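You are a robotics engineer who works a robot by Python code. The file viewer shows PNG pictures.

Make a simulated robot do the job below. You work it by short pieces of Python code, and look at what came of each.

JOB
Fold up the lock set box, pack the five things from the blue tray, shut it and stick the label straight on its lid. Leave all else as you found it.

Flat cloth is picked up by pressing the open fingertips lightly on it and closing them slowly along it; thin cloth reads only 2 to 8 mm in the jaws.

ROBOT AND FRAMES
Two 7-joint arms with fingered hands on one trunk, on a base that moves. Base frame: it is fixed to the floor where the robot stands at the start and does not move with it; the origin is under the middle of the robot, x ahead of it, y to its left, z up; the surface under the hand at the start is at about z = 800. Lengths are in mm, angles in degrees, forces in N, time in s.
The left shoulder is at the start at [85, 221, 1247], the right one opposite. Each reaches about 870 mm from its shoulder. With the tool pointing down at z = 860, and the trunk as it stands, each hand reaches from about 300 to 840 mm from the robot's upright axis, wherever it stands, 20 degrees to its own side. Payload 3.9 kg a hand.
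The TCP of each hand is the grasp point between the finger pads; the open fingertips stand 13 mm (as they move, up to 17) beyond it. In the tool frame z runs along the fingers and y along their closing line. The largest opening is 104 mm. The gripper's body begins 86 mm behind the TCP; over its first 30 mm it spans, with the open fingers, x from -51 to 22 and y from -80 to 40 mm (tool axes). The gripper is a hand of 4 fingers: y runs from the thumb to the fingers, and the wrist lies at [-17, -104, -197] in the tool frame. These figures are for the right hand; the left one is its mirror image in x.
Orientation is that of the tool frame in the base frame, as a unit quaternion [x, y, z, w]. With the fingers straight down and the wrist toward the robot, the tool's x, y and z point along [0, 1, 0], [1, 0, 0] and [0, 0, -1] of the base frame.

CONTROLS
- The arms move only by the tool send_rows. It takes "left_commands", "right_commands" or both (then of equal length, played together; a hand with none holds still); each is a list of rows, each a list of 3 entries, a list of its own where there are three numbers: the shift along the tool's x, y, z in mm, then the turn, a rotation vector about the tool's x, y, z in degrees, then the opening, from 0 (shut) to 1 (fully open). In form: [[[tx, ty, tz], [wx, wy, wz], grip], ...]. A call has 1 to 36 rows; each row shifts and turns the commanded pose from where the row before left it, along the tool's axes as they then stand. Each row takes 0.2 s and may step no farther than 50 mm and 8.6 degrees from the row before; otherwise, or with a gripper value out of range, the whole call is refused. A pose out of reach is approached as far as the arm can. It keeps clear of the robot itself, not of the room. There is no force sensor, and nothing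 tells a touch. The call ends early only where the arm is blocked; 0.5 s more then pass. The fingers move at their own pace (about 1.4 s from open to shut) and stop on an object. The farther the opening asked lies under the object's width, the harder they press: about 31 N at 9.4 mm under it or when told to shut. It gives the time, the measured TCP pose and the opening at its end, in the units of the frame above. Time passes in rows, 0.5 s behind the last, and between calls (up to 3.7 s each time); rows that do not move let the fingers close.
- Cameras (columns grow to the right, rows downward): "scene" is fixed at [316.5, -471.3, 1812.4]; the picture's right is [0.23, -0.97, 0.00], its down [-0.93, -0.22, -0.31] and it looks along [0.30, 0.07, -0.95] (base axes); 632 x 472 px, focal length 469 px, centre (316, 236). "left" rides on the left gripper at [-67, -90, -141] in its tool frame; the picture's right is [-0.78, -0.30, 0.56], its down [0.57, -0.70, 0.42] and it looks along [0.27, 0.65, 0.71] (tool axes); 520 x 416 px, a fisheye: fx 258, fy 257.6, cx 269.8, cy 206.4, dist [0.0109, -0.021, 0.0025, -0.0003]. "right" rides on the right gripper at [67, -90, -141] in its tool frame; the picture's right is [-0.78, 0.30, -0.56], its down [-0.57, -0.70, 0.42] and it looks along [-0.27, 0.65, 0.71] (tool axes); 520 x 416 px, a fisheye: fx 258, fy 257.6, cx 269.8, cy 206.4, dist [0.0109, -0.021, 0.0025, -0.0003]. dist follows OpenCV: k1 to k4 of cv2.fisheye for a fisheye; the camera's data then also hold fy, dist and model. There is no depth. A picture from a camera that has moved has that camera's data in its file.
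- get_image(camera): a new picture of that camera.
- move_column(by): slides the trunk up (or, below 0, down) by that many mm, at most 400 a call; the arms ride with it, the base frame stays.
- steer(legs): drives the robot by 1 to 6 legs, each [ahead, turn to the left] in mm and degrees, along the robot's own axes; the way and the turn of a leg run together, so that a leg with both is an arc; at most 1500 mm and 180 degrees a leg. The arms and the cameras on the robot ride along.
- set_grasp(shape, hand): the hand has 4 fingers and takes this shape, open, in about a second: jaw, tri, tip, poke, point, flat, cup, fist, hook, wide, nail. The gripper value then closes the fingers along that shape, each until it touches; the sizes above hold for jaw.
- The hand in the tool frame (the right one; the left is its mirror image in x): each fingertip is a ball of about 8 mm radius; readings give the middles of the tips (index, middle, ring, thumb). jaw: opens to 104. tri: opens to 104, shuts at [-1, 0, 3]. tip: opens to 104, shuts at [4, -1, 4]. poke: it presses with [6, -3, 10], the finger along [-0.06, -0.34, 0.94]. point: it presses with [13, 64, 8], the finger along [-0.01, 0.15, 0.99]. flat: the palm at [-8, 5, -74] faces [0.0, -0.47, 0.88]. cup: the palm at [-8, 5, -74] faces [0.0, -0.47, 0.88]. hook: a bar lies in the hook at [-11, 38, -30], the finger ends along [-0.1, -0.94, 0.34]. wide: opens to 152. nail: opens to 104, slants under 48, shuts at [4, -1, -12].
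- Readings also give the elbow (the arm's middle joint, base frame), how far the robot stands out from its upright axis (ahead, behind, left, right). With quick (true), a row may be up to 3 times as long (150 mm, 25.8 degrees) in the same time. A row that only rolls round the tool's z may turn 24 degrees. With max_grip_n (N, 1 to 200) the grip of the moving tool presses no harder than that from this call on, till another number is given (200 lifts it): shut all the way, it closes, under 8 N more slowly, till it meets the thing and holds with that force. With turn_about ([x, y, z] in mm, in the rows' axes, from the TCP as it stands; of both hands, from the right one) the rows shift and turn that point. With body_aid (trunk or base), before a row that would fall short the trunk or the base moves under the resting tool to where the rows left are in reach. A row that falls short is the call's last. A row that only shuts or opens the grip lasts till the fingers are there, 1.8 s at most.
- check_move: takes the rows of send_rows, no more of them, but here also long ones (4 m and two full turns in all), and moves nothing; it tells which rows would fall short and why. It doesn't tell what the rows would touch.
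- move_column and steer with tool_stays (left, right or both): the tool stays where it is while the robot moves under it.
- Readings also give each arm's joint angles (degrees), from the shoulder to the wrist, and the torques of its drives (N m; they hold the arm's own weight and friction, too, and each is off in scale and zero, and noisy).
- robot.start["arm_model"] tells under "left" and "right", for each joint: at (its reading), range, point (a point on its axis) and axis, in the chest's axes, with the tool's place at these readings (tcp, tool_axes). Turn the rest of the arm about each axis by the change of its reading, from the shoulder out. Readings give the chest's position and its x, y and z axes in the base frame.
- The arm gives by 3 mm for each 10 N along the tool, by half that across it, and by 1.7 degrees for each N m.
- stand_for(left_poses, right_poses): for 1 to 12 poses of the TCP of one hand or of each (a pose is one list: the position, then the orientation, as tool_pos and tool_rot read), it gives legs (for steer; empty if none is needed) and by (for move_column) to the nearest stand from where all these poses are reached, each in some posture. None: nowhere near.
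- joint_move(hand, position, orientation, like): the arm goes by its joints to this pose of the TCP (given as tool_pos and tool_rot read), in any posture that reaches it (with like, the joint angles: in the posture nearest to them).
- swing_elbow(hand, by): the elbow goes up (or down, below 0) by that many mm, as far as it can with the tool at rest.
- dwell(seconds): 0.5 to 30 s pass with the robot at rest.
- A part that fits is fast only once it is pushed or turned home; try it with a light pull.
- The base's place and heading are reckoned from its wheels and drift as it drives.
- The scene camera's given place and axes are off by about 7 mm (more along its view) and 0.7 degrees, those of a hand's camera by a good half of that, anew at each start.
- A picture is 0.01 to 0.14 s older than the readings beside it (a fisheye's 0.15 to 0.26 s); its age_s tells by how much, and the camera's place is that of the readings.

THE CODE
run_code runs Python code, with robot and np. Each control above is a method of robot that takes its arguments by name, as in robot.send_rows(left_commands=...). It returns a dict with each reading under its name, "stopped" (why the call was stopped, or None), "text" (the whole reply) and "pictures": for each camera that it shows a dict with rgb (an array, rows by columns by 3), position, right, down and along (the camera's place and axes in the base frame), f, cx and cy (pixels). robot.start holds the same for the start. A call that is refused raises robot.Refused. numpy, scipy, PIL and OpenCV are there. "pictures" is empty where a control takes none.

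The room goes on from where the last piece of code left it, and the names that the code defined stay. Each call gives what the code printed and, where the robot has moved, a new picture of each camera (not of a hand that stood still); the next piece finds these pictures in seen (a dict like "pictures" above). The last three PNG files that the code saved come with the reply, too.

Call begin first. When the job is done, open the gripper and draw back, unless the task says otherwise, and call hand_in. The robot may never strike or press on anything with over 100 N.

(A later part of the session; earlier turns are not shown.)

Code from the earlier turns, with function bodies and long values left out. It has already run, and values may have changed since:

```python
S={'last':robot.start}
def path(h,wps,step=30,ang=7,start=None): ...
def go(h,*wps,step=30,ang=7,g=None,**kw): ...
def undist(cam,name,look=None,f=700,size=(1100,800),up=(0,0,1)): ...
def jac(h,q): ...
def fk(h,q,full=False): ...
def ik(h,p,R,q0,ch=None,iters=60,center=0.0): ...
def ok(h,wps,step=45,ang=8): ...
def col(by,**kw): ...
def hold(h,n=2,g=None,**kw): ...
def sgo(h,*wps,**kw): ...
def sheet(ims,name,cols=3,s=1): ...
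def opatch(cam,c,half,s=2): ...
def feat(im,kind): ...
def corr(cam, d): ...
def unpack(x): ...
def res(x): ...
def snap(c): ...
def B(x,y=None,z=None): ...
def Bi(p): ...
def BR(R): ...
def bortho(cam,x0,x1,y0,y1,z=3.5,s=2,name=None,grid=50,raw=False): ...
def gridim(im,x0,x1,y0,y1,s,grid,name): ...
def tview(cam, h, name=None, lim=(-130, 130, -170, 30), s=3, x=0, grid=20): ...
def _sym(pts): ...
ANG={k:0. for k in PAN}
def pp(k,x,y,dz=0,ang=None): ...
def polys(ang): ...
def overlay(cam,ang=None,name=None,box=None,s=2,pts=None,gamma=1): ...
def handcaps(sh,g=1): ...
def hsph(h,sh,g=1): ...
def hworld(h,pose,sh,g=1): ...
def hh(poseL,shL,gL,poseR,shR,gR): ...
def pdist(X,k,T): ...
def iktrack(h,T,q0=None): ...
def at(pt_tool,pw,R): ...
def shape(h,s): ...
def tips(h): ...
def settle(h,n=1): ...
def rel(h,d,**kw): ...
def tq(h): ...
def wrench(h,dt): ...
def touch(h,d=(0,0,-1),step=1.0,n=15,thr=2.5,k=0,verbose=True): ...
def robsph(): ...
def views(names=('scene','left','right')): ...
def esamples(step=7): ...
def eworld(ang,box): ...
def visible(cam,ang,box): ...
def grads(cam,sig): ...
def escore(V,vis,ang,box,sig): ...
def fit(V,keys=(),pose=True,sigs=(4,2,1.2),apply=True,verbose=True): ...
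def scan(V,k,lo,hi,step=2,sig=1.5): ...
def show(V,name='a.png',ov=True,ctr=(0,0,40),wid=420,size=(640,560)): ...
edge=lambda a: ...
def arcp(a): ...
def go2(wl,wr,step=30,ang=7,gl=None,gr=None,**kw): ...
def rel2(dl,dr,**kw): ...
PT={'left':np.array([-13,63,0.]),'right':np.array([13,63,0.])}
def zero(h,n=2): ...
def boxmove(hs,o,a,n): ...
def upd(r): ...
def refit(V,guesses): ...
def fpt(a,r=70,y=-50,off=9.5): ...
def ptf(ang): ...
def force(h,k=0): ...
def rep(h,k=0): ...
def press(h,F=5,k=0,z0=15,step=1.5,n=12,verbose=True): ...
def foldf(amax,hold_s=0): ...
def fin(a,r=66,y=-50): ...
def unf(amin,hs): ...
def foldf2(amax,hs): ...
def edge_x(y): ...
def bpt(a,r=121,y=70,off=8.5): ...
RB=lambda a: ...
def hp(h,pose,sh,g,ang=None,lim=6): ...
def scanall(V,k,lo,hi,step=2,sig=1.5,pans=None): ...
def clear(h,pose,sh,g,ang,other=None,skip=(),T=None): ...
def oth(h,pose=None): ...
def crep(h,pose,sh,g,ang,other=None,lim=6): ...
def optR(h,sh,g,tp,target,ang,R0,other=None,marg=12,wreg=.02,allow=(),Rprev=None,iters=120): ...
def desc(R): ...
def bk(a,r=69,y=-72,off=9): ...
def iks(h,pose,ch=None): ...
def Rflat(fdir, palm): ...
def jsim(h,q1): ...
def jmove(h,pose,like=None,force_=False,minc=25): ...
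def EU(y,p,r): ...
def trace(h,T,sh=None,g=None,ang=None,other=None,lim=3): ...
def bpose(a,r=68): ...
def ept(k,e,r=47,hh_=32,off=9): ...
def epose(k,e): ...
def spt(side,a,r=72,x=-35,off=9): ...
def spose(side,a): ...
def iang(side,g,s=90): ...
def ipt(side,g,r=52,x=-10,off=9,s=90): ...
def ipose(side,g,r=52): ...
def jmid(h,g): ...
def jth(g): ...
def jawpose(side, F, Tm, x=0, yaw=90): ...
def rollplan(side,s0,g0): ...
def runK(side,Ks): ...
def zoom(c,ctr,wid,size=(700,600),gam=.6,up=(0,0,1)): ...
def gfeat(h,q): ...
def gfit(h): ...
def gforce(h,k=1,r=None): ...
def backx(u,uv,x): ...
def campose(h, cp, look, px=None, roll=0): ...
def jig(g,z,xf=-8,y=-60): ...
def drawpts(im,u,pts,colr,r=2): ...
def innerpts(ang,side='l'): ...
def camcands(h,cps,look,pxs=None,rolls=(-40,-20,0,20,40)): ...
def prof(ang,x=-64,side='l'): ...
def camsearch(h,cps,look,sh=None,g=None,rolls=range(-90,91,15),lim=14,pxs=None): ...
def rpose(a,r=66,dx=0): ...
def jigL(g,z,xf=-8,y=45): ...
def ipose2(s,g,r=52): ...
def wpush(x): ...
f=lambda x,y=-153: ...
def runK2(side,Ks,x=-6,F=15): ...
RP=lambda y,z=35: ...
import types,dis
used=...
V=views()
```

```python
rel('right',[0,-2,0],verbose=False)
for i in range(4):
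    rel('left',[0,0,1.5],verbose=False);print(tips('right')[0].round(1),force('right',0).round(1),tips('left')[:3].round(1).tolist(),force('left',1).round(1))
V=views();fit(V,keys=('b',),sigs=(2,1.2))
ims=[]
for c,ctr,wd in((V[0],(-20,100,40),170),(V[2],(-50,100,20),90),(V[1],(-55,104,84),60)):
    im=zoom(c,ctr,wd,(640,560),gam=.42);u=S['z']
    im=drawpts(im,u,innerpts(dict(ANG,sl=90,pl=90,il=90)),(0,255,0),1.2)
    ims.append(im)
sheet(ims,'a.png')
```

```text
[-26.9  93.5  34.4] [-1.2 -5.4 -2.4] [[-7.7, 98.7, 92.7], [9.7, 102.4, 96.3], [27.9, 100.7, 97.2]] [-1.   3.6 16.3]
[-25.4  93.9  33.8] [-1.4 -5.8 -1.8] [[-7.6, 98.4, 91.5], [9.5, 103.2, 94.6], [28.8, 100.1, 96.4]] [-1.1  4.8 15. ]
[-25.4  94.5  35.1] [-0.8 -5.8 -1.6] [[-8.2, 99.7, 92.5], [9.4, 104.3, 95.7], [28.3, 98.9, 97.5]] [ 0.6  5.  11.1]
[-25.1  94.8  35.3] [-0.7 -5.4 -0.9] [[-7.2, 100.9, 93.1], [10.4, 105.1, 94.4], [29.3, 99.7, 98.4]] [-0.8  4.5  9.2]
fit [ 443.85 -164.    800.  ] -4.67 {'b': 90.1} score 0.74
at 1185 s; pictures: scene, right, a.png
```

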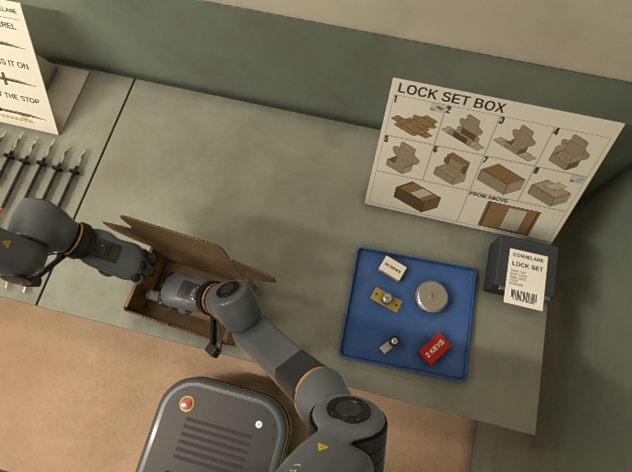

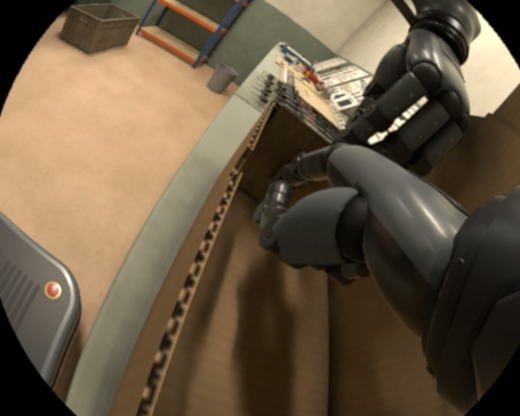

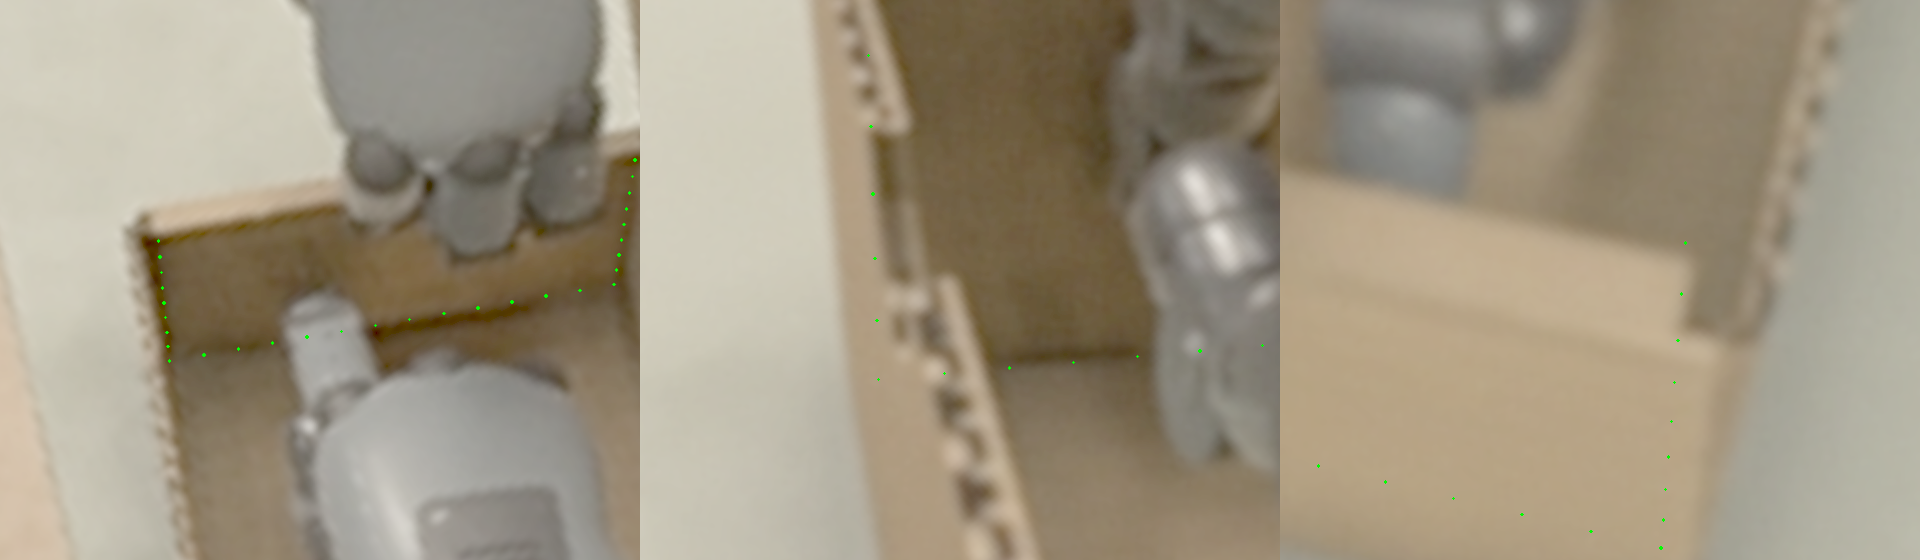

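```python
print(tips('left').round(1),tips('right')[0].round(1))
for i in range(4):
    rel('right',[0,-1.5,0],verbose=False);F_=force('right',0);print(tips('right')[0].round(1),F_.round(1))
    if F_[1]>-2.5: break
rel('left',[0,0,9],verbose=False)
V=views();fit(V,keys=('b',),sigs=(2,1.2))
print(S['last']['left_fingertips'])
go('left',(B(0,107.5,104),EU(-90,0,0)),verbose=False);hold('left',1,verbose=False)
print(tips('left').round(1),tips('right')[0].round(1),force('right',0).round(1))
ims=[]
for c,ctr,wd in((V[0],(-20,100,40),170),(V[2],(-50,100,20),90),(V[1],(-55,104,84),60)):
    im=zoom(c,ctr,wd,(640,560),gam=.42);u=S['z']
    im=drawpts(im,u,innerpts(dict(ANG,sl=90,pl=90,il=90)),(0,255,0),1.2)
    ims.append(im)
sheet(ims,'a.png')
```

```text
[[ -6.2  97.5  93.1]
 [ 11.2 102.5  94.4]
 [ 30.3  97.9  98.4]
 [ -0.8 107.3  94.3]] [-23.8  90.7  35.3]
[-22.6  92.   35. ] [-0.6 -3.7 -0.9]
[-23.3  90.9  36.6] [ 0.2 -1.1  0.5]
fit [ 444.35 -164.2   800.  ] -4.47 {'b': 90.1} score 0.73
[[-6.7, 1.4, 3.4], [10.4, 1.5, 3.4], [30.7, 2.3, -0.2], [0.4, -8.7, 4.1]]
[[ -8.2 108.1 100.9]
 [  9.9 107.  100.5]
 [ 29.6 105.4 105.3]
 [  1.2 115.1 100.4]] [-22.9  90.5  35.2] [ 0.1 -1.   0.8]
at 1190 s; pictures: scene, right, left, a.png
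```

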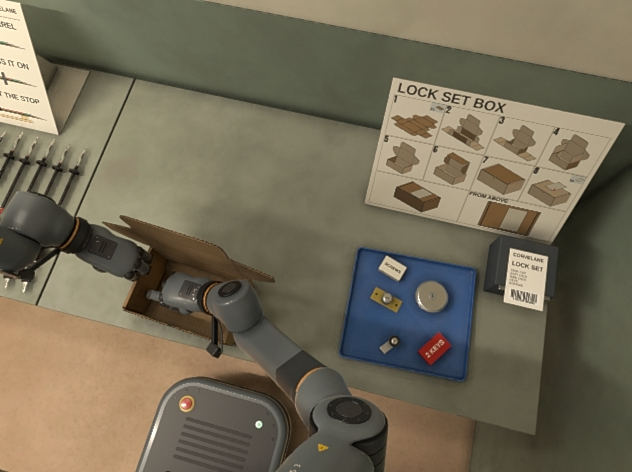

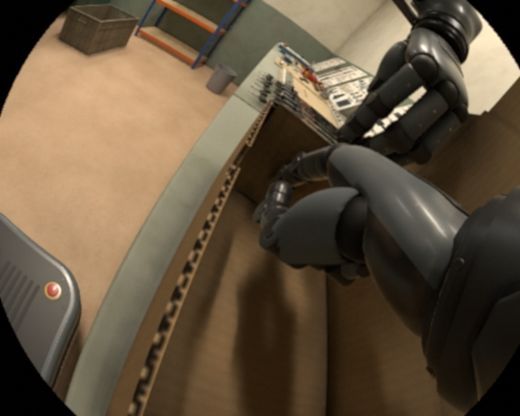

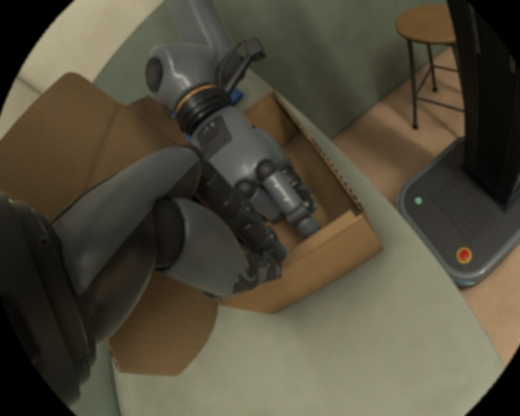

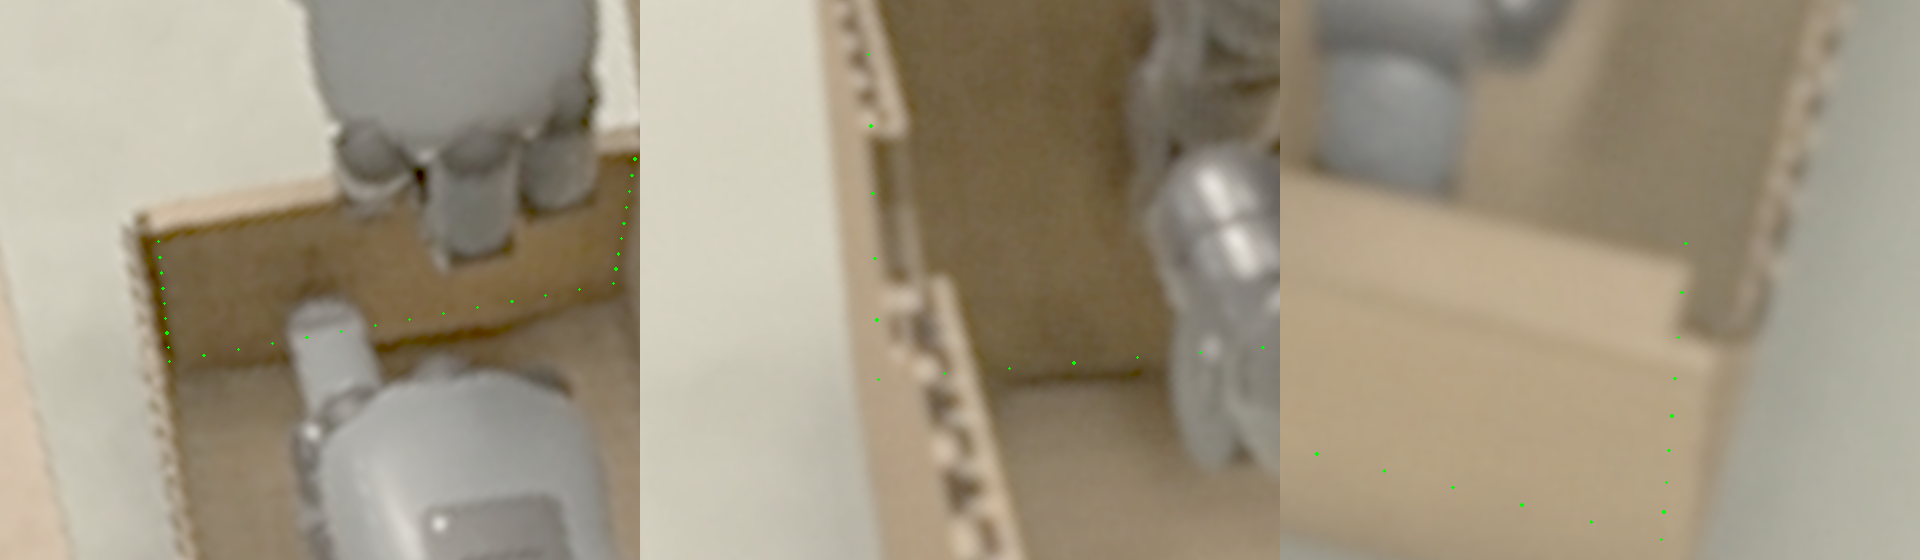

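```python
rel('left',[0,30,45],verbose=False)
go('right',RP(60,36),RP(45,120),RP(-20,150),RP(-170,150),verbose=False)
ANG.update(pl=59,il=105)
C=camsearch('left',[(-150,-95,115),(-145,-100,105),(-150,-100,125)],(-62,-103,80),rolls=range(-40,41,10),lim=12)
for c in C: print(c[:-1])
```

```text
((-150, -95, 115), (360, 200), 30, array([-31., -31.,  31.]), array([ -14.,    8.,  -47.,   75., -108.,  -36.,   91.]), array([ 22., -48.,  87.]))
((-150, -95, 115), (360, 200), 40, array([-40., -26.,  40.]), array([ -7.,  12., -57.,  76., -94., -43.,  76.]), array([ 25., -55.,  96.]))
((-150, -95, 115), (400, 280), -10, array([  8., -55., -13.]), array([-31., -20., -25.,  71.,  -2.,  43., -18.]), array([ 20., -37., 102.]))
((-150, -95, 115), (400, 280), 0, array([ -9., -56.,   3.]), array([-33., -22., -25.,  73., -12.,  41., -21.]), array([ 24., -47., 113.]))
((-150, -95, 115), (400, 280), 10, array([-26., -54.,  19.]), array([-34., -22., -26.,  75., -18.,  38., -26.]), array([ 26., -59., 122.]))
((-150, -95, 115), (400, 280), 20, array([-40., -50.,  32.]), array([-35., -22., -28.,  77., -23.,  34., -31.]), array([ 28., -72., 130.]))
((-150, -95, 115), (400, 280), 30, array([-51., -44.,  43.]), array([-36., -22., -29.,  78., -28.,  31., -36.]), array([ 29., -86., 135.]))
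((-150, -95, 115), (340, 370), 20, array([-101.,   17.,   47.]), array([ 31.,   9., -99.,  72., -24., -37.,   6.]), array([ -17., -195.,   45.]))
((-150, -95, 115), (340, 370), 30, array([-105.,   26.,   46.]), array([  39.,    6., -108.,   71.,  -12.,  -42.,    2.]), array([ -23., -191.,   31.]))
((-145, -100, 105), (360, 200), 30, array([-30., -35.,  33.]), array([ -13.,    7.,  -46.,   72., -115.,  -41.,   98.]), array([ 26., -44.,  91.]))
((-145, -100, 105), (360, 200), 40, array([-38., -30.,  43.]), array([  -8.,   10.,  -55.,   73., -103.,  -47.,   83.]), array([ 28., -51., 101.]))
((-145, -100, 105), (400, 280), -10, array([ 13., -60., -15.]), array([-28., -19., -26.,  67.,   4.,  51., -21.]), array([ 22., -33., 106.]))
((-145, -100, 105), (400, 280), 0, array([ -7., -61.,   4.]), array([-31., -22., -24.,  69.,  -8.,  49., -24.]), array([ 25., -43., 117.]))
((-145, -100, 105), (400, 280), 10, array([-25., -59.,  22.]), array([-32., -22., -26.,  72., -13.,  45., -30.]), array([ 28., -54., 127.]))
((-145, -100, 105), (400, 280), 20, array([-41., -54.,  37.]), array([-33., -22., -27.,  74., -17.,  41., -36.]), array([ 30., -67., 135.]))
((-145, -100, 105), (400, 280), 30, array([-52., -47.,  48.]), array([-34., -22., -29.,  75., -21.,  37., -43.]), array([ 31., -82., 140.]))
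((-145, -100, 105), (340, 370), 20, array([-96.,  17.,  52.]), array([ 30.,   8., -98.,  68., -33., -38.,  11.]), array([  -2., -193.,   47.]))
((-145, -100, 105), (340, 370), 30, array([-100.,   27.,   51.]), array([  37.,    4., -107.,   66.,  -19.,  -44.,    6.]), array([  -6., -189.,   33.]))
((-150, -100, 125), (360, 200), 30, array([-27., -26.,  28.]), array([-10.,  11., -54.,  77., -89., -43.,  80.]), array([ 15., -43.,  81.]))
((-150, -100, 125), (360, 200), 40, array([-35., -22.,  37.]), array([ -3.,  14., -64.,  78., -78., -50.,  69.]), array([ 20., -50.,  90.]))
((-150, -100, 125), (400, 280), -10, array([ 10., -50., -11.]), array([-35., -22., -27.,  77.,   3.,  37., -24.]), array([ 15., -33.,  96.]))
((-150, -100, 125), (400, 280), 0, array([ -5., -51.,   3.]), array([-36., -22., -28.,  79.,  -3.,  34., -29.]), array([ 20., -42., 107.]))
((-150, -100, 125), (340, 370), 20, array([-99.,  16.,  42.]), array([  35.,    9., -101.,   74.,  -14.,  -38.,    7.]), array([ -19., -192.,   42.]))
at 1197 s; pictures: scene, right, left
```

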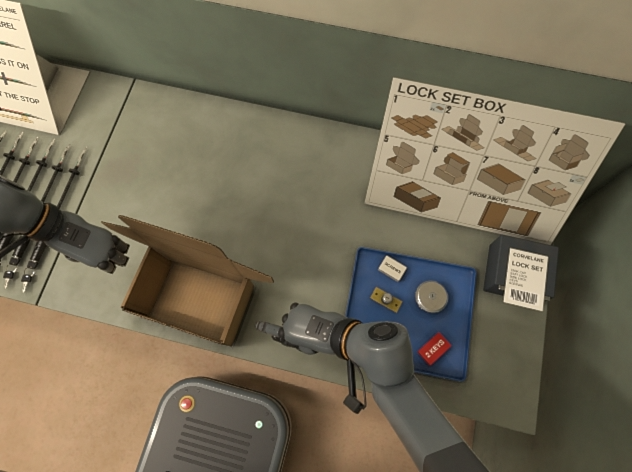

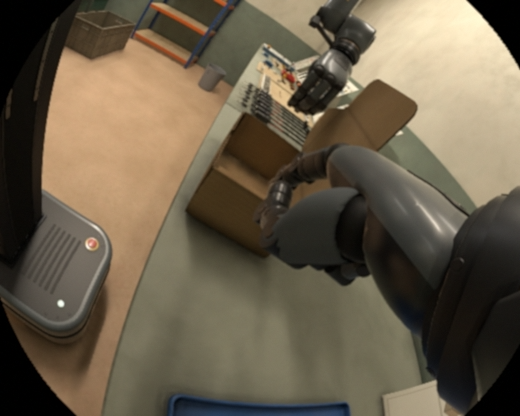

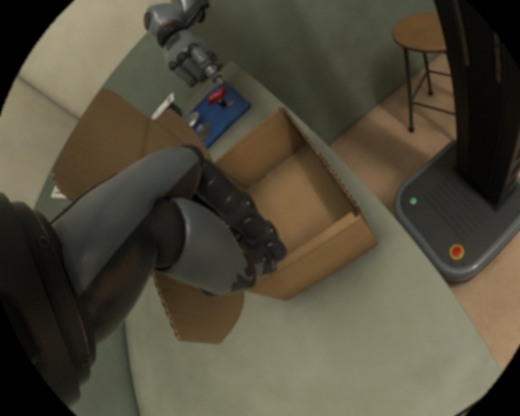

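```python
sgo('right',RP(-260,150),verbose=False)
w=[(B(0,40,150),EU(-90,-10,0)),(B(-5,-50,50),EU(-88,-15,0))]
print(trace('left',path('left',w)))
sgo('left',*w);upd(robot.dwell(seconds=.5))
V=views();fit(V,keys=('b','f'),sigs=(2,1.2))
im=zoom(V[1],(-35,-100,15),90,(640,560),gam=.42);u=S['z']
im1=drawpts(im,u,innerpts(dict(ANG,sr=90,pr=90,ir=90),'r'),(0,255,0),1.2)
Pc=C[4][-1]
w=[(B(-5,-40,140),EU(-70,-25,0)),Pc];print(trace('left',path('left',w)),ok('left',w))
sheet([im,im1],'a.png',cols=2)
```

```text
{}
left p [ 435.6 -210.7  849.8] err [ 0.13  2.96 -0.2 ] aerr [ 0.16 -0.2   0.07] gap 0.1 q [58, 35, -118, 87, 47, 14, 6]
right p [ 405.1 -484.4  928.3] err [ 3.13 -0.78 -5.39] aerr [ 0.22 -0.03 -0.13] gap 96.1 q [19, 80, -76, 88, -16, 45, 44]
t 1202.7 stopped None
fit [ 442.05 -163.05  800.  ] -4.97 {'b': 90.1, 'f': 89.1} score 0.77
{} every row is in reach
left fingertips at the last pose, as now bent (base frame): [[469.0, -231.0, 921.0], [475.0, -215.0, 926.0], [472.0, -196.0, 929.0], [468.0, -221.0, 922.0]]
at 1205 s; pictures: scene, right, left, a.png
```

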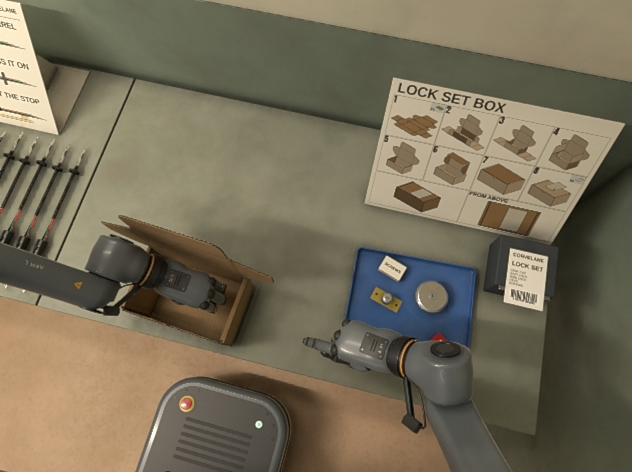

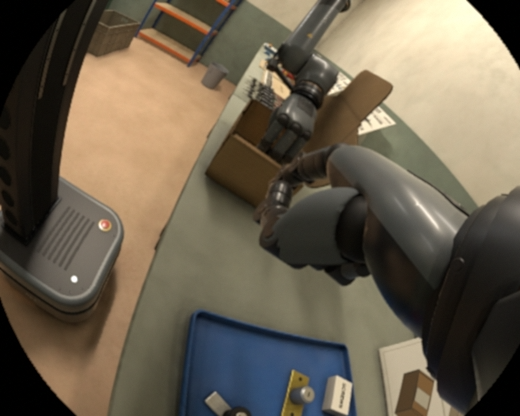

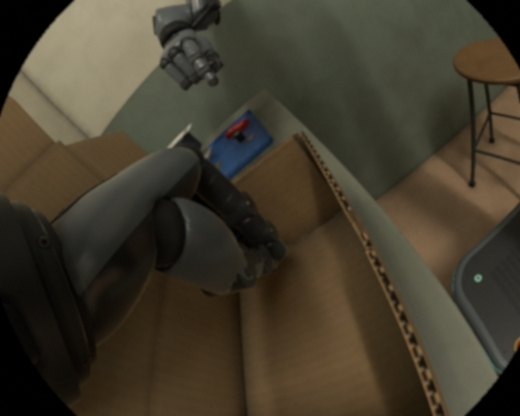

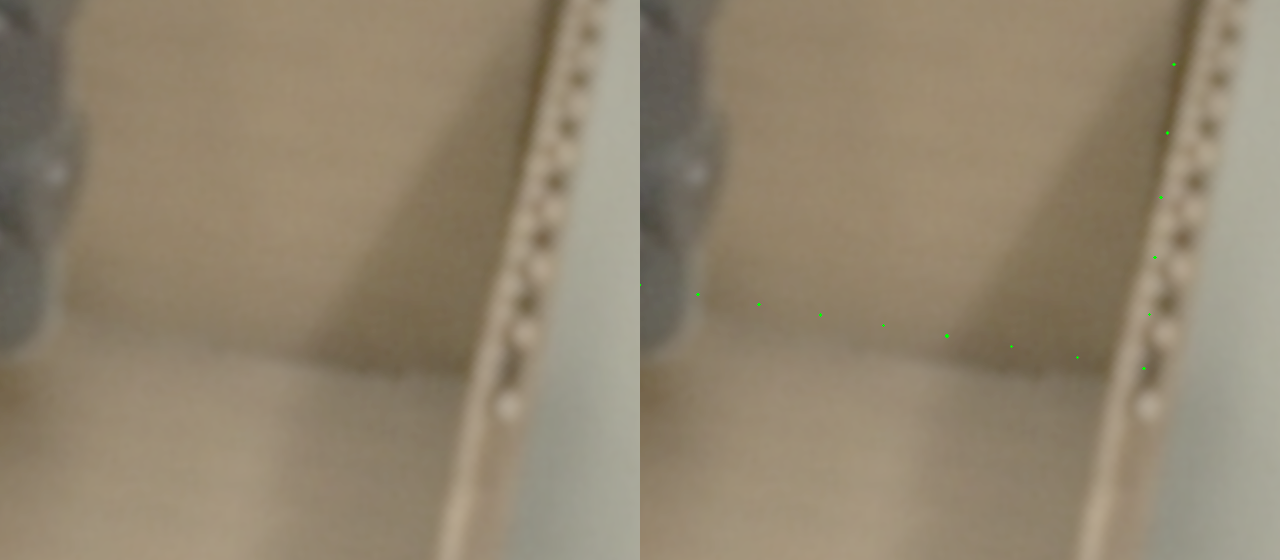

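```python
go('left',*w);upd(robot.dwell(seconds=.6))
c=snap('left')
a=zoom(c,(-62,-103,84),50,(800,700),gam=.6);u=S['z']
a2=drawpts(a,u,prof(dict(ANG,sr=90,pr=90,ir=90),side='r'),(0,255,0));a2=drawpts(a2,u,prof(dict(ANG,sr=90,pr=60,ir=120),side='r'),(255,0,0))
sheet([a,a2],'a.png',cols=2)
```

```text
left p [ 465.3 -223.3  922.3] err [-0.75  1.55 -0.18] aerr [-0.07 -0.44  0.05] gap 0.1 q [33, 23, -102, 92, 114, 88, -74]
right p [ 404.9 -485.   928.9] err [ 2.93 -1.38 -4.79] aerr [ 0.22 -0.03 -0.13] gap 96.1 q [19, 80, -76, 89, -16, 45, 44]
t 1210.8 stopped None
at 1212 s; pictures: scene, left, a.png
```

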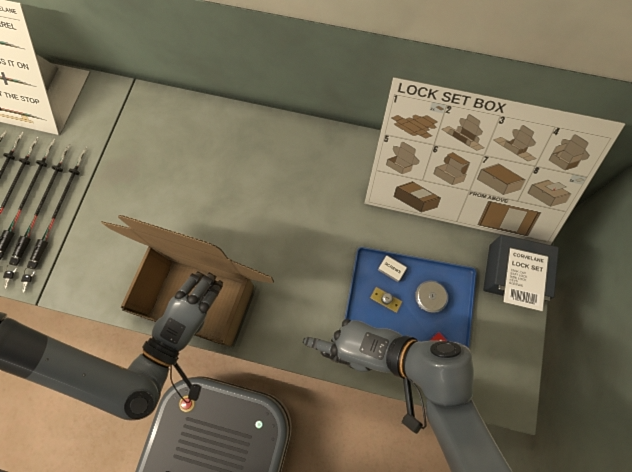

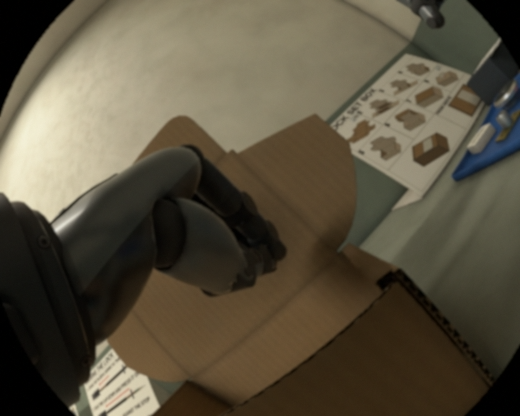

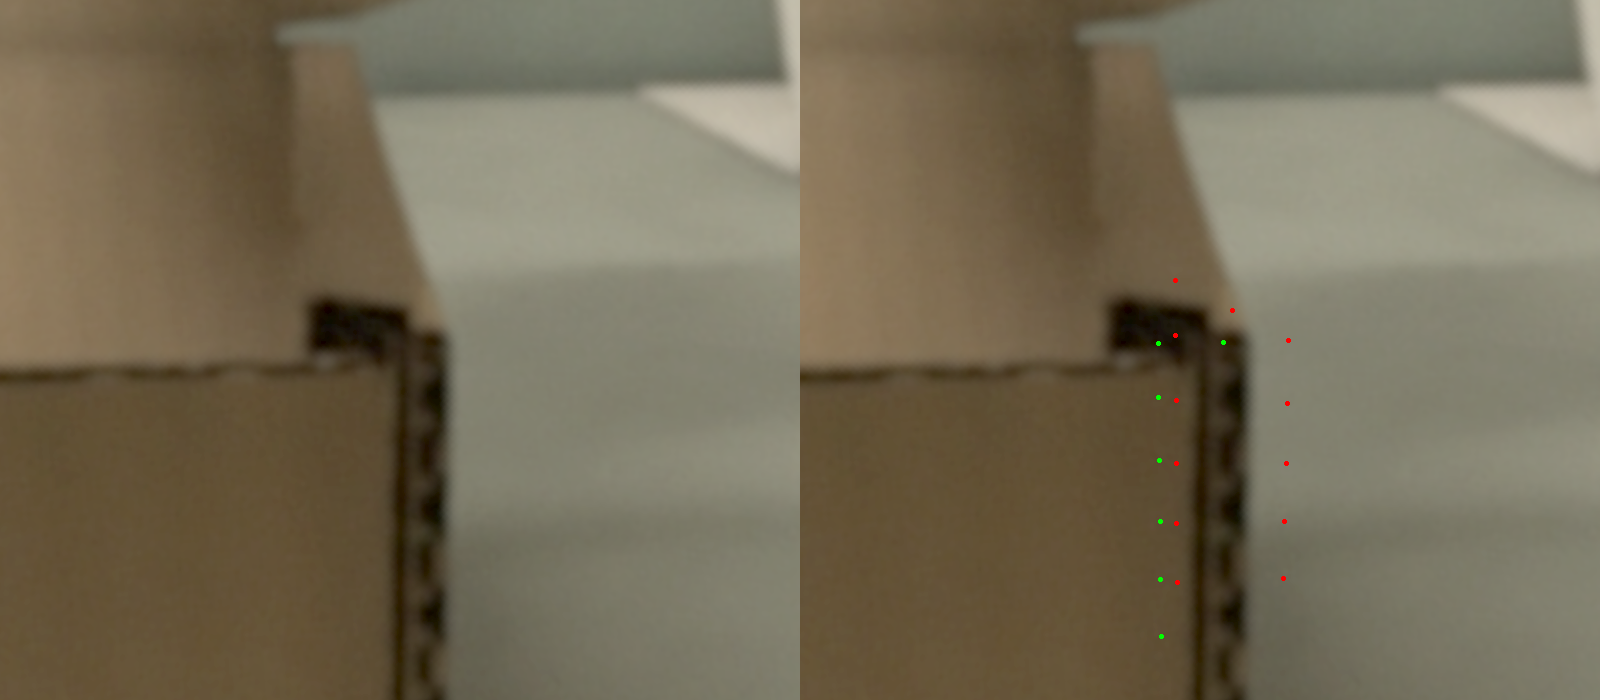

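```python
w=[(B(-30,-20,170),EU(-60,-28,0)),(B(-20,120,170),EU(-90,-28,0))]
print(trace('left',path('left',w)),ok('left',w))
sgo('left',*w)
for sh in('hook','cup','fist'):
    shape('left','flat');shape('left',sh);print(sh)
    for g in(1,.75,.5,.25,0):
        hold('left',1,g=g,verbose=False,max_grip_n=10);hold('left',1,verbose=False);print(g,S['last']['left_fingertips'])
shape('left','flat')
```

```text
{} every row is in reach
left fingertips at the last pose, as now bent (base frame): [[425.0, -44.0, 967.0], [443.0, -47.0, 968.0], [462.0, -41.0, 971.0], [436.0, -40.0, 968.0]]
left p [431.3 -38.8 970.9] err [-1.22  2.97  0.9 ] aerr [-0.06 -0.25  0.19] gap 0.1 q [71, 64, -136, 100, 31, 46, 12]
right p [ 405.2 -484.7  928.8] err [ 3.23 -1.08 -4.89] aerr [ 0.22 -0.03 -0.13] gap 96.1 q [19, 79, -76, 87, -16, 45, 43]
t 1217.6 stopped None
hook
1 [[-10.0, 33.6, -16.3], [10.6, 37.1, -10.3], [33.4, 32.0, -14.7], [-50.0, 46.7, -40.8]]
0.75 [[-9.0, 21.2, -22.8], [11.5, 22.4, -17.0], [32.5, 17.9, -22.7], [-49.9, 48.1, -41.3]]
0.5 [[-9.1, 12.2, -32.2], [10.9, 13.0, -27.5], [30.5, 9.1, -31.7], [-49.7, 47.8, -41.8]]
0.25 [[-9.1, 7.1, -42.0], [12.1, 6.4, -37.7], [31.0, 3.4, -44.1], [-48.7, 48.2, -42.0]]
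0 [[-8.8, 5.3, -52.7], [11.1, 4.8, -50.8], [30.8, 2.4, -54.3], [-39.5, 52.0, -44.4]]
cup
1 [[-16.2, 96.5, -24.6], [11.2, 108.7, -22.8], [39.0, 100.9, -28.3], [-54.1, 39.8, -35.3]]
0.75 [[-16.1, 91.6, -20.5], [11.8, 102.0, -14.4], [37.7, 94.4, -20.3], [-54.4, 40.0, -33.6]]
0.5 [[-14.4, 83.9, -13.7], [11.1, 93.7, -7.1], [37.2, 86.1, -13.3], [-53.9, 41.0, -34.0]]
0.25 [[-14.3, 71.6, -5.1], [11.0, 79.8, 0.2], [36.5, 73.4, -4.6], [-53.8, 40.5, -34.7]]
0 [[-7.7, 14.6, -3.4], [11.5, 16.8, 2.9], [30.9, 13.8, -2.1], [-53.8, 40.5, -34.7]]
fist
1 [[-7.0, -13.1, -45.5], [12.0, -6.4, -56.0], [30.1, -10.2, -60.8], [-23.2, 33.7, -32.4]]
0.75 [[-7.0, -13.1, -45.5], [12.0, -6.4, -56.0], [30.1, -10.2, -60.8], [-23.2, 33.7, -32.4]]
0.5 [[-7.0, -13.1, -45.5], [12.0, -6.4, -56.0], [30.1, -10.2, -60.8], [-23.2, 33.7, -32.4]]
0.25 [[-7.0, -13.1, -45.5], [12.0, -6.4, -56.0], [30.1, -10.2, -60.8], [-23.2, 33.7, -32.4]]
0 [[-7.0, -13.1, -45.5], [12.0, -6.4, -56.0], [30.1, -10.2, -60.8], [-23.2, 33.7, -32.4]]
at 1260 s; pictures: scene, left
```

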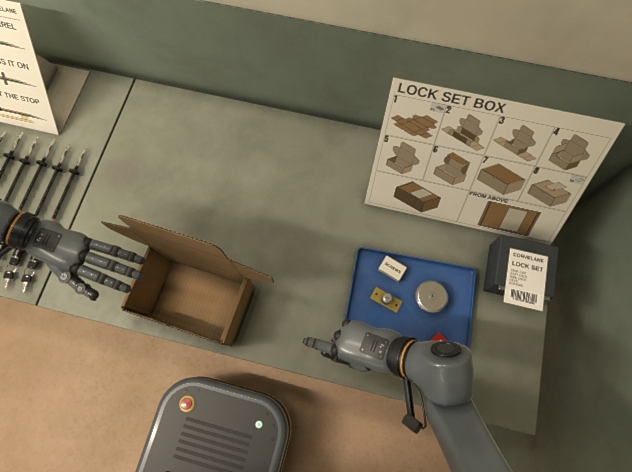

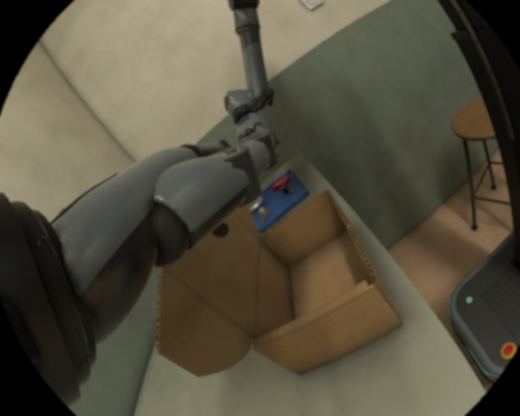

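```python
shape('left','jaw');hold('left',1,g=0,max_grip_n=20,verbose=False)
sgo('left',(B(-5,107,135),EU(-90,2,0)),verbose=False)
RP=lambda y,z=35,x=-12: at(PT['right'],B(x,y,z),EU(85,-15,0))
w=[RP(-100,150),RP(-20,150),RP(48,120),RP(58,30)]
T=path('right',w);print(trace('right',T))
sgo('right',*w)
V=views();ANG.update(sl=89.5,pl=62,il=104,pr=84,ir=96);fit(V,keys=('b','f'),sigs=(2,1.2))
print(S['last']['left_fingertips'],tips('left').round(1),tips('right')[0])
ims=[]
for c,ctr,wd in((V[1],(-35,104,85),90),(V[0],(-20,104,85),140),(V[2],(-45,104,50),130)):
    im=zoom(c,ctr,wd,(640,560),gam=.6);u=S['z']
    im=drawpts(im,u,[pp('sl',x,191.5,-1.5) for x in np.linspace(-68,68,18)],(255,0,0),1.5)
    im=drawpts(im,u,[pp('pl',x,199.5,-1.5) for x in np.linspace(-64,64,18)],(0,255,0),1.5)
    im=drawpts(im,u,[pp('sl',x,108.3,-1.5) for x in np.linspace(-68,68,18)],(0,0,255),1.5)
    ims.append(im)
sheet(ims,'a.png')
```

```text
{}
left p [446.8 -54.6 935.4] err [0.46 1.42 0.4 ] aerr [-0.18 -0.36 -0.19] gap 0.0 q [82, 57, -138, 108, 22, 11, 31]
right p [ 439.3 -168.5  810.3] err [ 1.91 -2.09 -3.39] aerr [ 0.24  0.05 -0.21] gap 96.1 q [29, 32, -86, 68, -26, 18, 56]
t 1269.9 stopped None
fit [ 442.65 -162.95  800.  ] -4.61 {'b': 90.2, 'f': 86.6} score 0.7
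[[-7.1, 4.6, 4.4], [10.7, 2.7, 2.4], [30.8, 3.8, -0.3], [1.1, -3.3, 0.9]] [[-11.7 103.9 130.8]
 [  6.1 105.6 133. ]
 [ 26.2 104.2 135.8]
 [ -3.4 111.6 134.6]] [-10.18  56.31  26.44]
at 1270 s; pictures: scene, right, left, a.png
```

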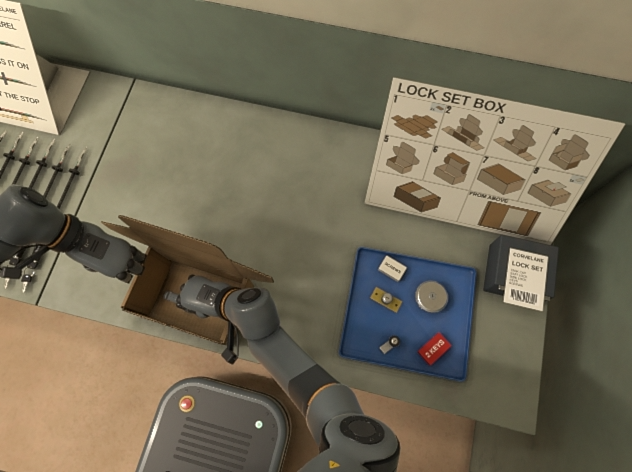

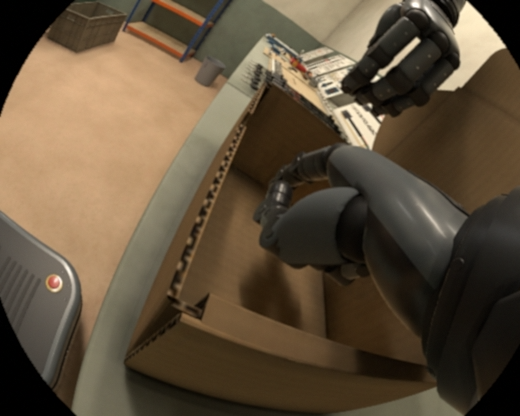

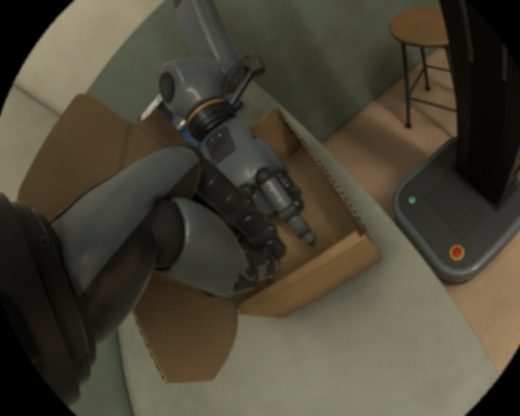

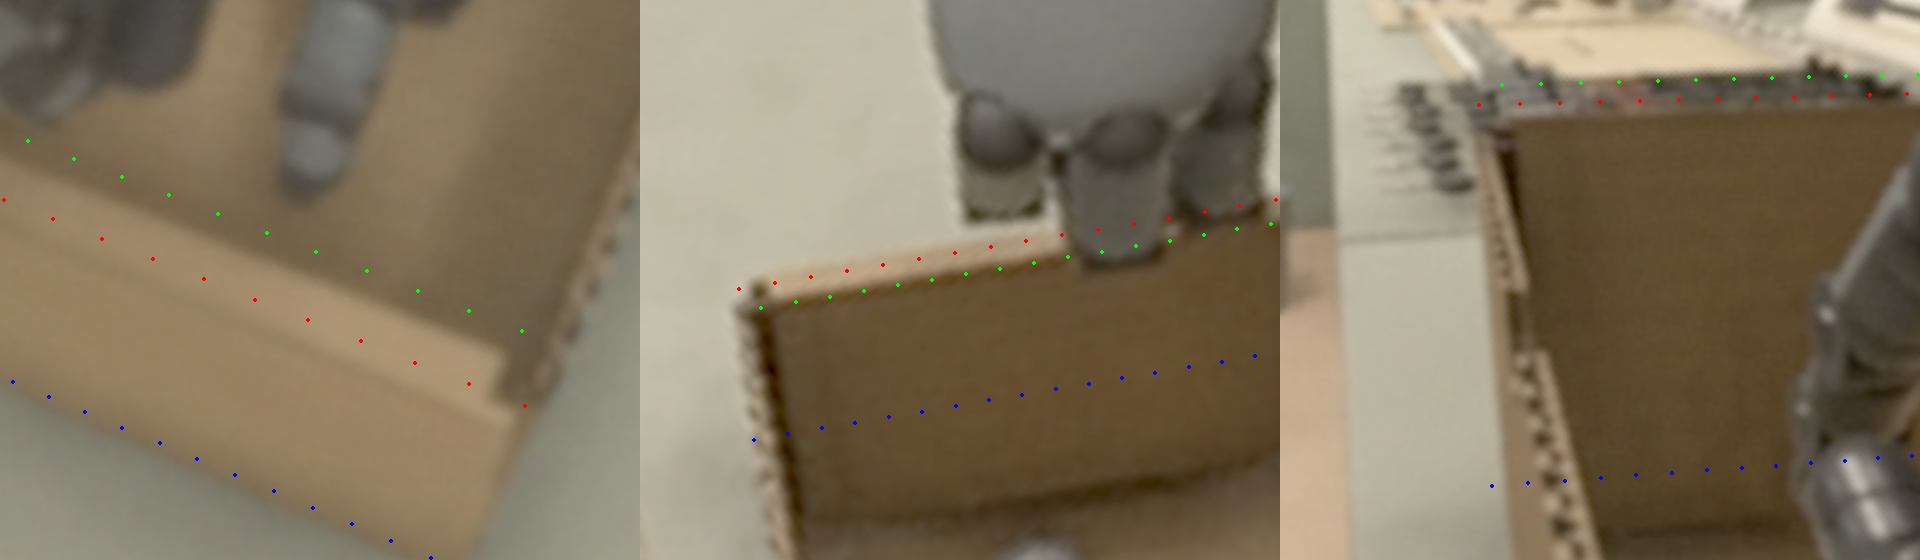

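```python
go('left',(B(-5,107,108),EU(-90,2,0)),verbose=False)
press('left',F=4,k=0,z0=100,step=1,n=10)
zero('right',1)
def pr(): 
    FL,FR=force('left',0),force('right',0);print('L',tips('left')[[0,1,3]].round(1).tolist(),FL.round(1),' R',tips('right')[0].round(1),FR.round(1));return FL,FR
def pushR(F,n=8,st=1.5):
    for i in range(n):
        rel('right',[0,st,0],verbose=False);FL,FR=pr()
        if FR[1]<-F: break
def pushL(F,n=8,st=1.5,y=104.3):
    for i in range(n):
        dy=np.clip(y-tips('left')[:2,1].mean(),-1,1)*.6
        rel('left',[0,dy,-st],verbose=False);FL,FR=pr()
        if FL[2]>F: break
for y in(70,80,87): go('right',RP(y,29),verbose=False);pr()
pushR(2.5);print();pushL(11);print();pushR(6)
```

```text
l [ -5.   107.    98.56] e [1.21 1.6  0.64] tip [-10.85 104.12  94.61] [-7.1, 4.6, 4.4] F [-1.01  1.53  4.68]
L [[-11.5, 105.3, 94.8], [6.3, 107.1, 97.0], [-3.3, 113.1, 98.6]] [ 0.3 -0.7  2.4]  R [-11.1  68.5  25.5] [-0.5 -1.2  0.5]
L [[-11.6, 105.3, 94.8], [6.2, 107.1, 97.0], [-3.4, 113.1, 98.6]] [0.2 0.3 3.9]  R [-12.3  78.1  25.3] [-0.4 -1.3  0.8]
L [[-11.6, 105.2, 94.6], [6.1, 107.0, 96.8], [-3.5, 113.0, 98.4]] [ 0.5 -0.5  2.7]  R [-12.4  85.5  27.8] [-0.1 -1.8  1. ]
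L [[-11.6, 105.2, 94.5], [6.1, 107.0, 96.7], [-3.5, 113.0, 98.3]] [ 0.8 -1.2  1.4]  R [-12.   87.8  27.2] [ 0.1 -0.1  0.1]
L [[-11.7, 105.1, 94.5], [6.1, 106.9, 96.7], [-3.6, 112.9, 98.3]] [ 0.8 -0.9  2.2]  R [-10.1  87.2  26.8] [-0.6 -1.4  0.4]
L [[-11.7, 105.1, 94.5], [6.1, 106.9, 96.7], [-3.6, 112.9, 98.3]] [ 0.5 -0.6  2.5]  R [-10.1  88.2  26. ] [-0.6 -0.9  0.2]
L [[-11.8, 105.1, 94.4], [5.9, 107.0, 96.6], [-3.7, 113.0, 98.2]] [ 0.3 -0.8  1.6]  R [-10.2  90.   26.5] [-0.2 -2.1  1.1]
L [[-11.8, 105.1, 94.4], [5.9, 107.0, 96.6], [-3.7, 113.0, 98.2]] [ 0.2 -0.5  2.4]  R [-10.9  91.2  26.1] [-0.4 -2.4  1.3]
L [[-11.7, 105.2, 94.4], [6.0, 107.0, 96.6], [-3.6, 113.0, 98.2]] [ 0.1 -0.2  2.4]  R [-11.3  93.5  25. ] [-0.6 -1.4  0.1]
L [[-11.7, 105.3, 94.3], [6.0, 107.1, 96.5], [-3.6, 113.1, 98.1]] [ 0.1 -0.3  2.2]  R [-8.7 96.  25. ] [-0.7 -2.9  1.5]

L [[-10.7, 104.4, 93.8], [7.0, 107.2, 95.7], [-2.5, 112.2, 97.6]] [-0.3  0.3  3.3]  R [-9.  96.3 25.1] [-0.2 -1.8  1. ]
L [[-11.3, 102.8, 93.7], [6.2, 105.7, 96.3], [-2.8, 110.7, 96.7]] [-0.7  3.2  8.9]  R [-9.1 96.3 25.1] [ 0.1 -0.9  0.2]
L [[-10.9, 102.3, 94.0], [7.2, 106.2, 96.6], [-2.4, 110.5, 97.4]] [-0.1  0.9  8. ]  R [-10.4  94.5  24.5] [-0.4 -1.4  0.7]
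L [[-10.8, 103.3, 93.9], [7.2, 105.8, 96.1], [-4.6, 111.7, 96.0]] [-0.3  1.5 11.7]  R [-10.4  94.3  24.8] [-0.4 -1.2  0.8]

L [[-10.9, 103.2, 92.9], [7.3, 105.9, 95.8], [-3.0, 112.1, 93.7]] [ 0.6 -0.3  8.9]  R [-11.   95.4  26.9] [-0.5 -2.   0.4]
L [[-10.9, 103.2, 92.9], [7.3, 105.9, 95.8], [-3.7, 113.0, 94.1]] [0.2 0.8 9.8]  R [-10.6  94.2  29.1] [-0.4 -3.9  1.1]
L [[-10.9, 103.2, 92.9], [7.3, 105.9, 95.8], [-3.7, 113.0, 94.1]] [0.2 1.2 9.9]  R [-9.5 95.7 29.2] [-0.4 -3.6  1.2]
L [[-10.9, 103.3, 92.8], [7.3, 106.0, 95.7], [-3.7, 113.1, 94.0]] [0.1 1.7 9.8]  R [-9.4 96.3 27.4] [-0.4 -5.8  2. ]
L [[-10.8, 103.3, 92.7], [7.3, 106.1, 95.6], [-3.7, 113.1, 93.9]] [0.2 2.  9.5]  R [-9.6 97.3 28.7] [ 0.2 -6.6  1.5]
at 1285 s; pictures: scene, right, left
```

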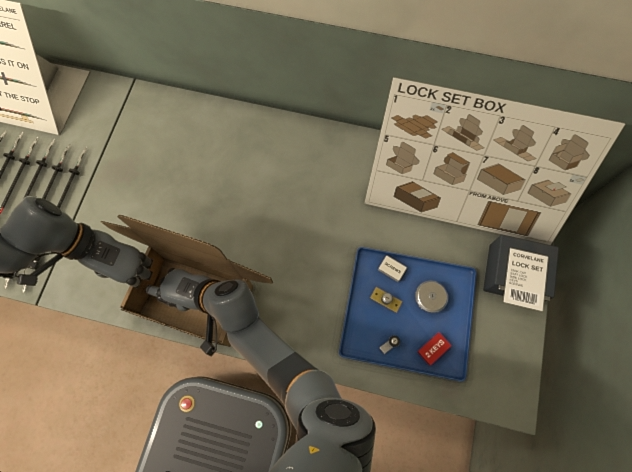

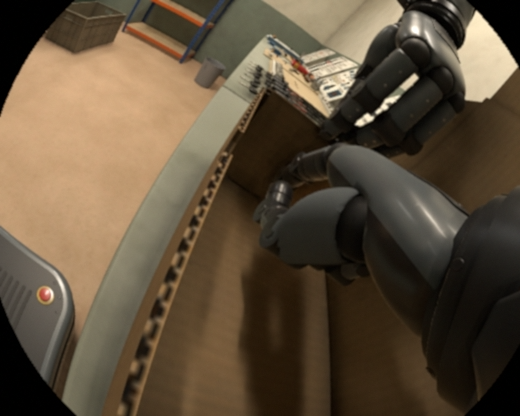

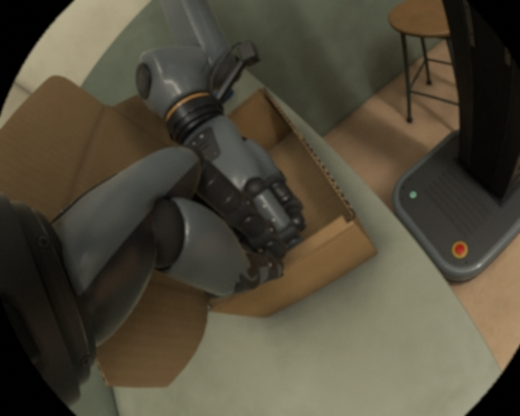

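```python
pushL(32,n=12,st=1.5,y=105.3)
V=views();fit(V,keys=('b',),sigs=(2,1.2))
ims=[]
for c,ctr,wd in((V[0],(-20,100,40),170),(V[2],(-45,100,20),90),(V[1],(-40,104,84),80)):
    im=zoom(c,ctr,wd,(640,560),gam=.42);u=S['z']
    im=drawpts(im,u,innerpts(dict(ANG,sl=90,pl=90,il=90)),(0,255,0),1.2)
    ims.append(im)
sheet(ims,'a.png');pr()
```

```text
L [[-10.9, 103.4, 92.5], [7.3, 106.2, 95.4], [-4.2, 113.4, 94.5]] [-0.3  3.6 12.4]  R [-12.7  96.8  25.9] [-0.2 -8.3  1.6]
L [[-11.9, 103.4, 91.5], [5.6, 107.0, 94.3], [-5.2, 113.5, 93.5]] [-0.6  2.5 15. ]  R [-12.3  97.1  26.9] [ 0.7 -7.2 -0.4]
L [[-11.8, 103.3, 91.4], [5.7, 107.0, 94.2], [-5.1, 113.4, 93.4]] [-1.5  3.2 16.8]  R [-9.8 96.2 26.8] [ 0.7 -6.8 -1.2]
L [[-12.3, 102.0, 91.0], [5.8, 106.0, 95.7], [-5.7, 112.0, 93.0]] [-1.3  4.2 21.6]  R [-9.9 96.2 27.1] [ 1.6 -6.7 -1.3]
L [[-12.4, 101.9, 90.9], [5.7, 105.9, 95.6], [-5.8, 111.9, 92.9]] [ 0.6  1.5 19.5]  R [-11.1  95.7  26.5] [ 0.5 -7.4 -1.8]
L [[-12.4, 102.1, 90.8], [5.7, 106.1, 95.5], [-5.8, 112.1, 92.8]] [ 1.1  1.3 23.3]  R [-11.   95.8  26.6] [ 0.8 -8.1 -0.9]
L [[-12.4, 102.1, 90.8], [5.7, 106.1, 95.5], [-5.8, 112.1, 92.8]] [ 0.4  2.4 27.5]  R [-11.   96.   26.5] [ 1.1 -7.2 -1.7]
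L [[-10.4, 102.3, 90.8], [7.7, 106.4, 95.5], [-2.4, 113.5, 92.2]] [ 0.1  2.9 30.9]  R [-10.8  96.8  25.8] [ 2.  -6.4 -2.4]
L [[-10.4, 103.9, 91.1], [7.7, 106.6, 95.3], [-3.0, 113.2, 91.6]] [ 1.3  1.8 31.6]  R [-11.2  96.4  25. ] [ 1.8 -7.8 -2.7]
L [[-10.5, 104.2, 91.7], [7.7, 106.4, 95.3], [-3.0, 113.0, 91.6]] [ 0.1  0.6 32.7]  R [-11.3  96.8  25.2] [ 2.3 -6.6 -3.6]
fit [ 443.05 -158.3   800.  ] -5.33 {'b': 90.2} score 0.74
L [[-11.7, 99.4, 91.7], [6.4, 101.8, 95.3], [-4.4, 108.3, 91.6]] [ 0.1  0.6 32.7]  R [-12.4  92.   25.2] [ 2.4 -6.5 -3.6]
at 1291 s; pictures: scene, a.png
```

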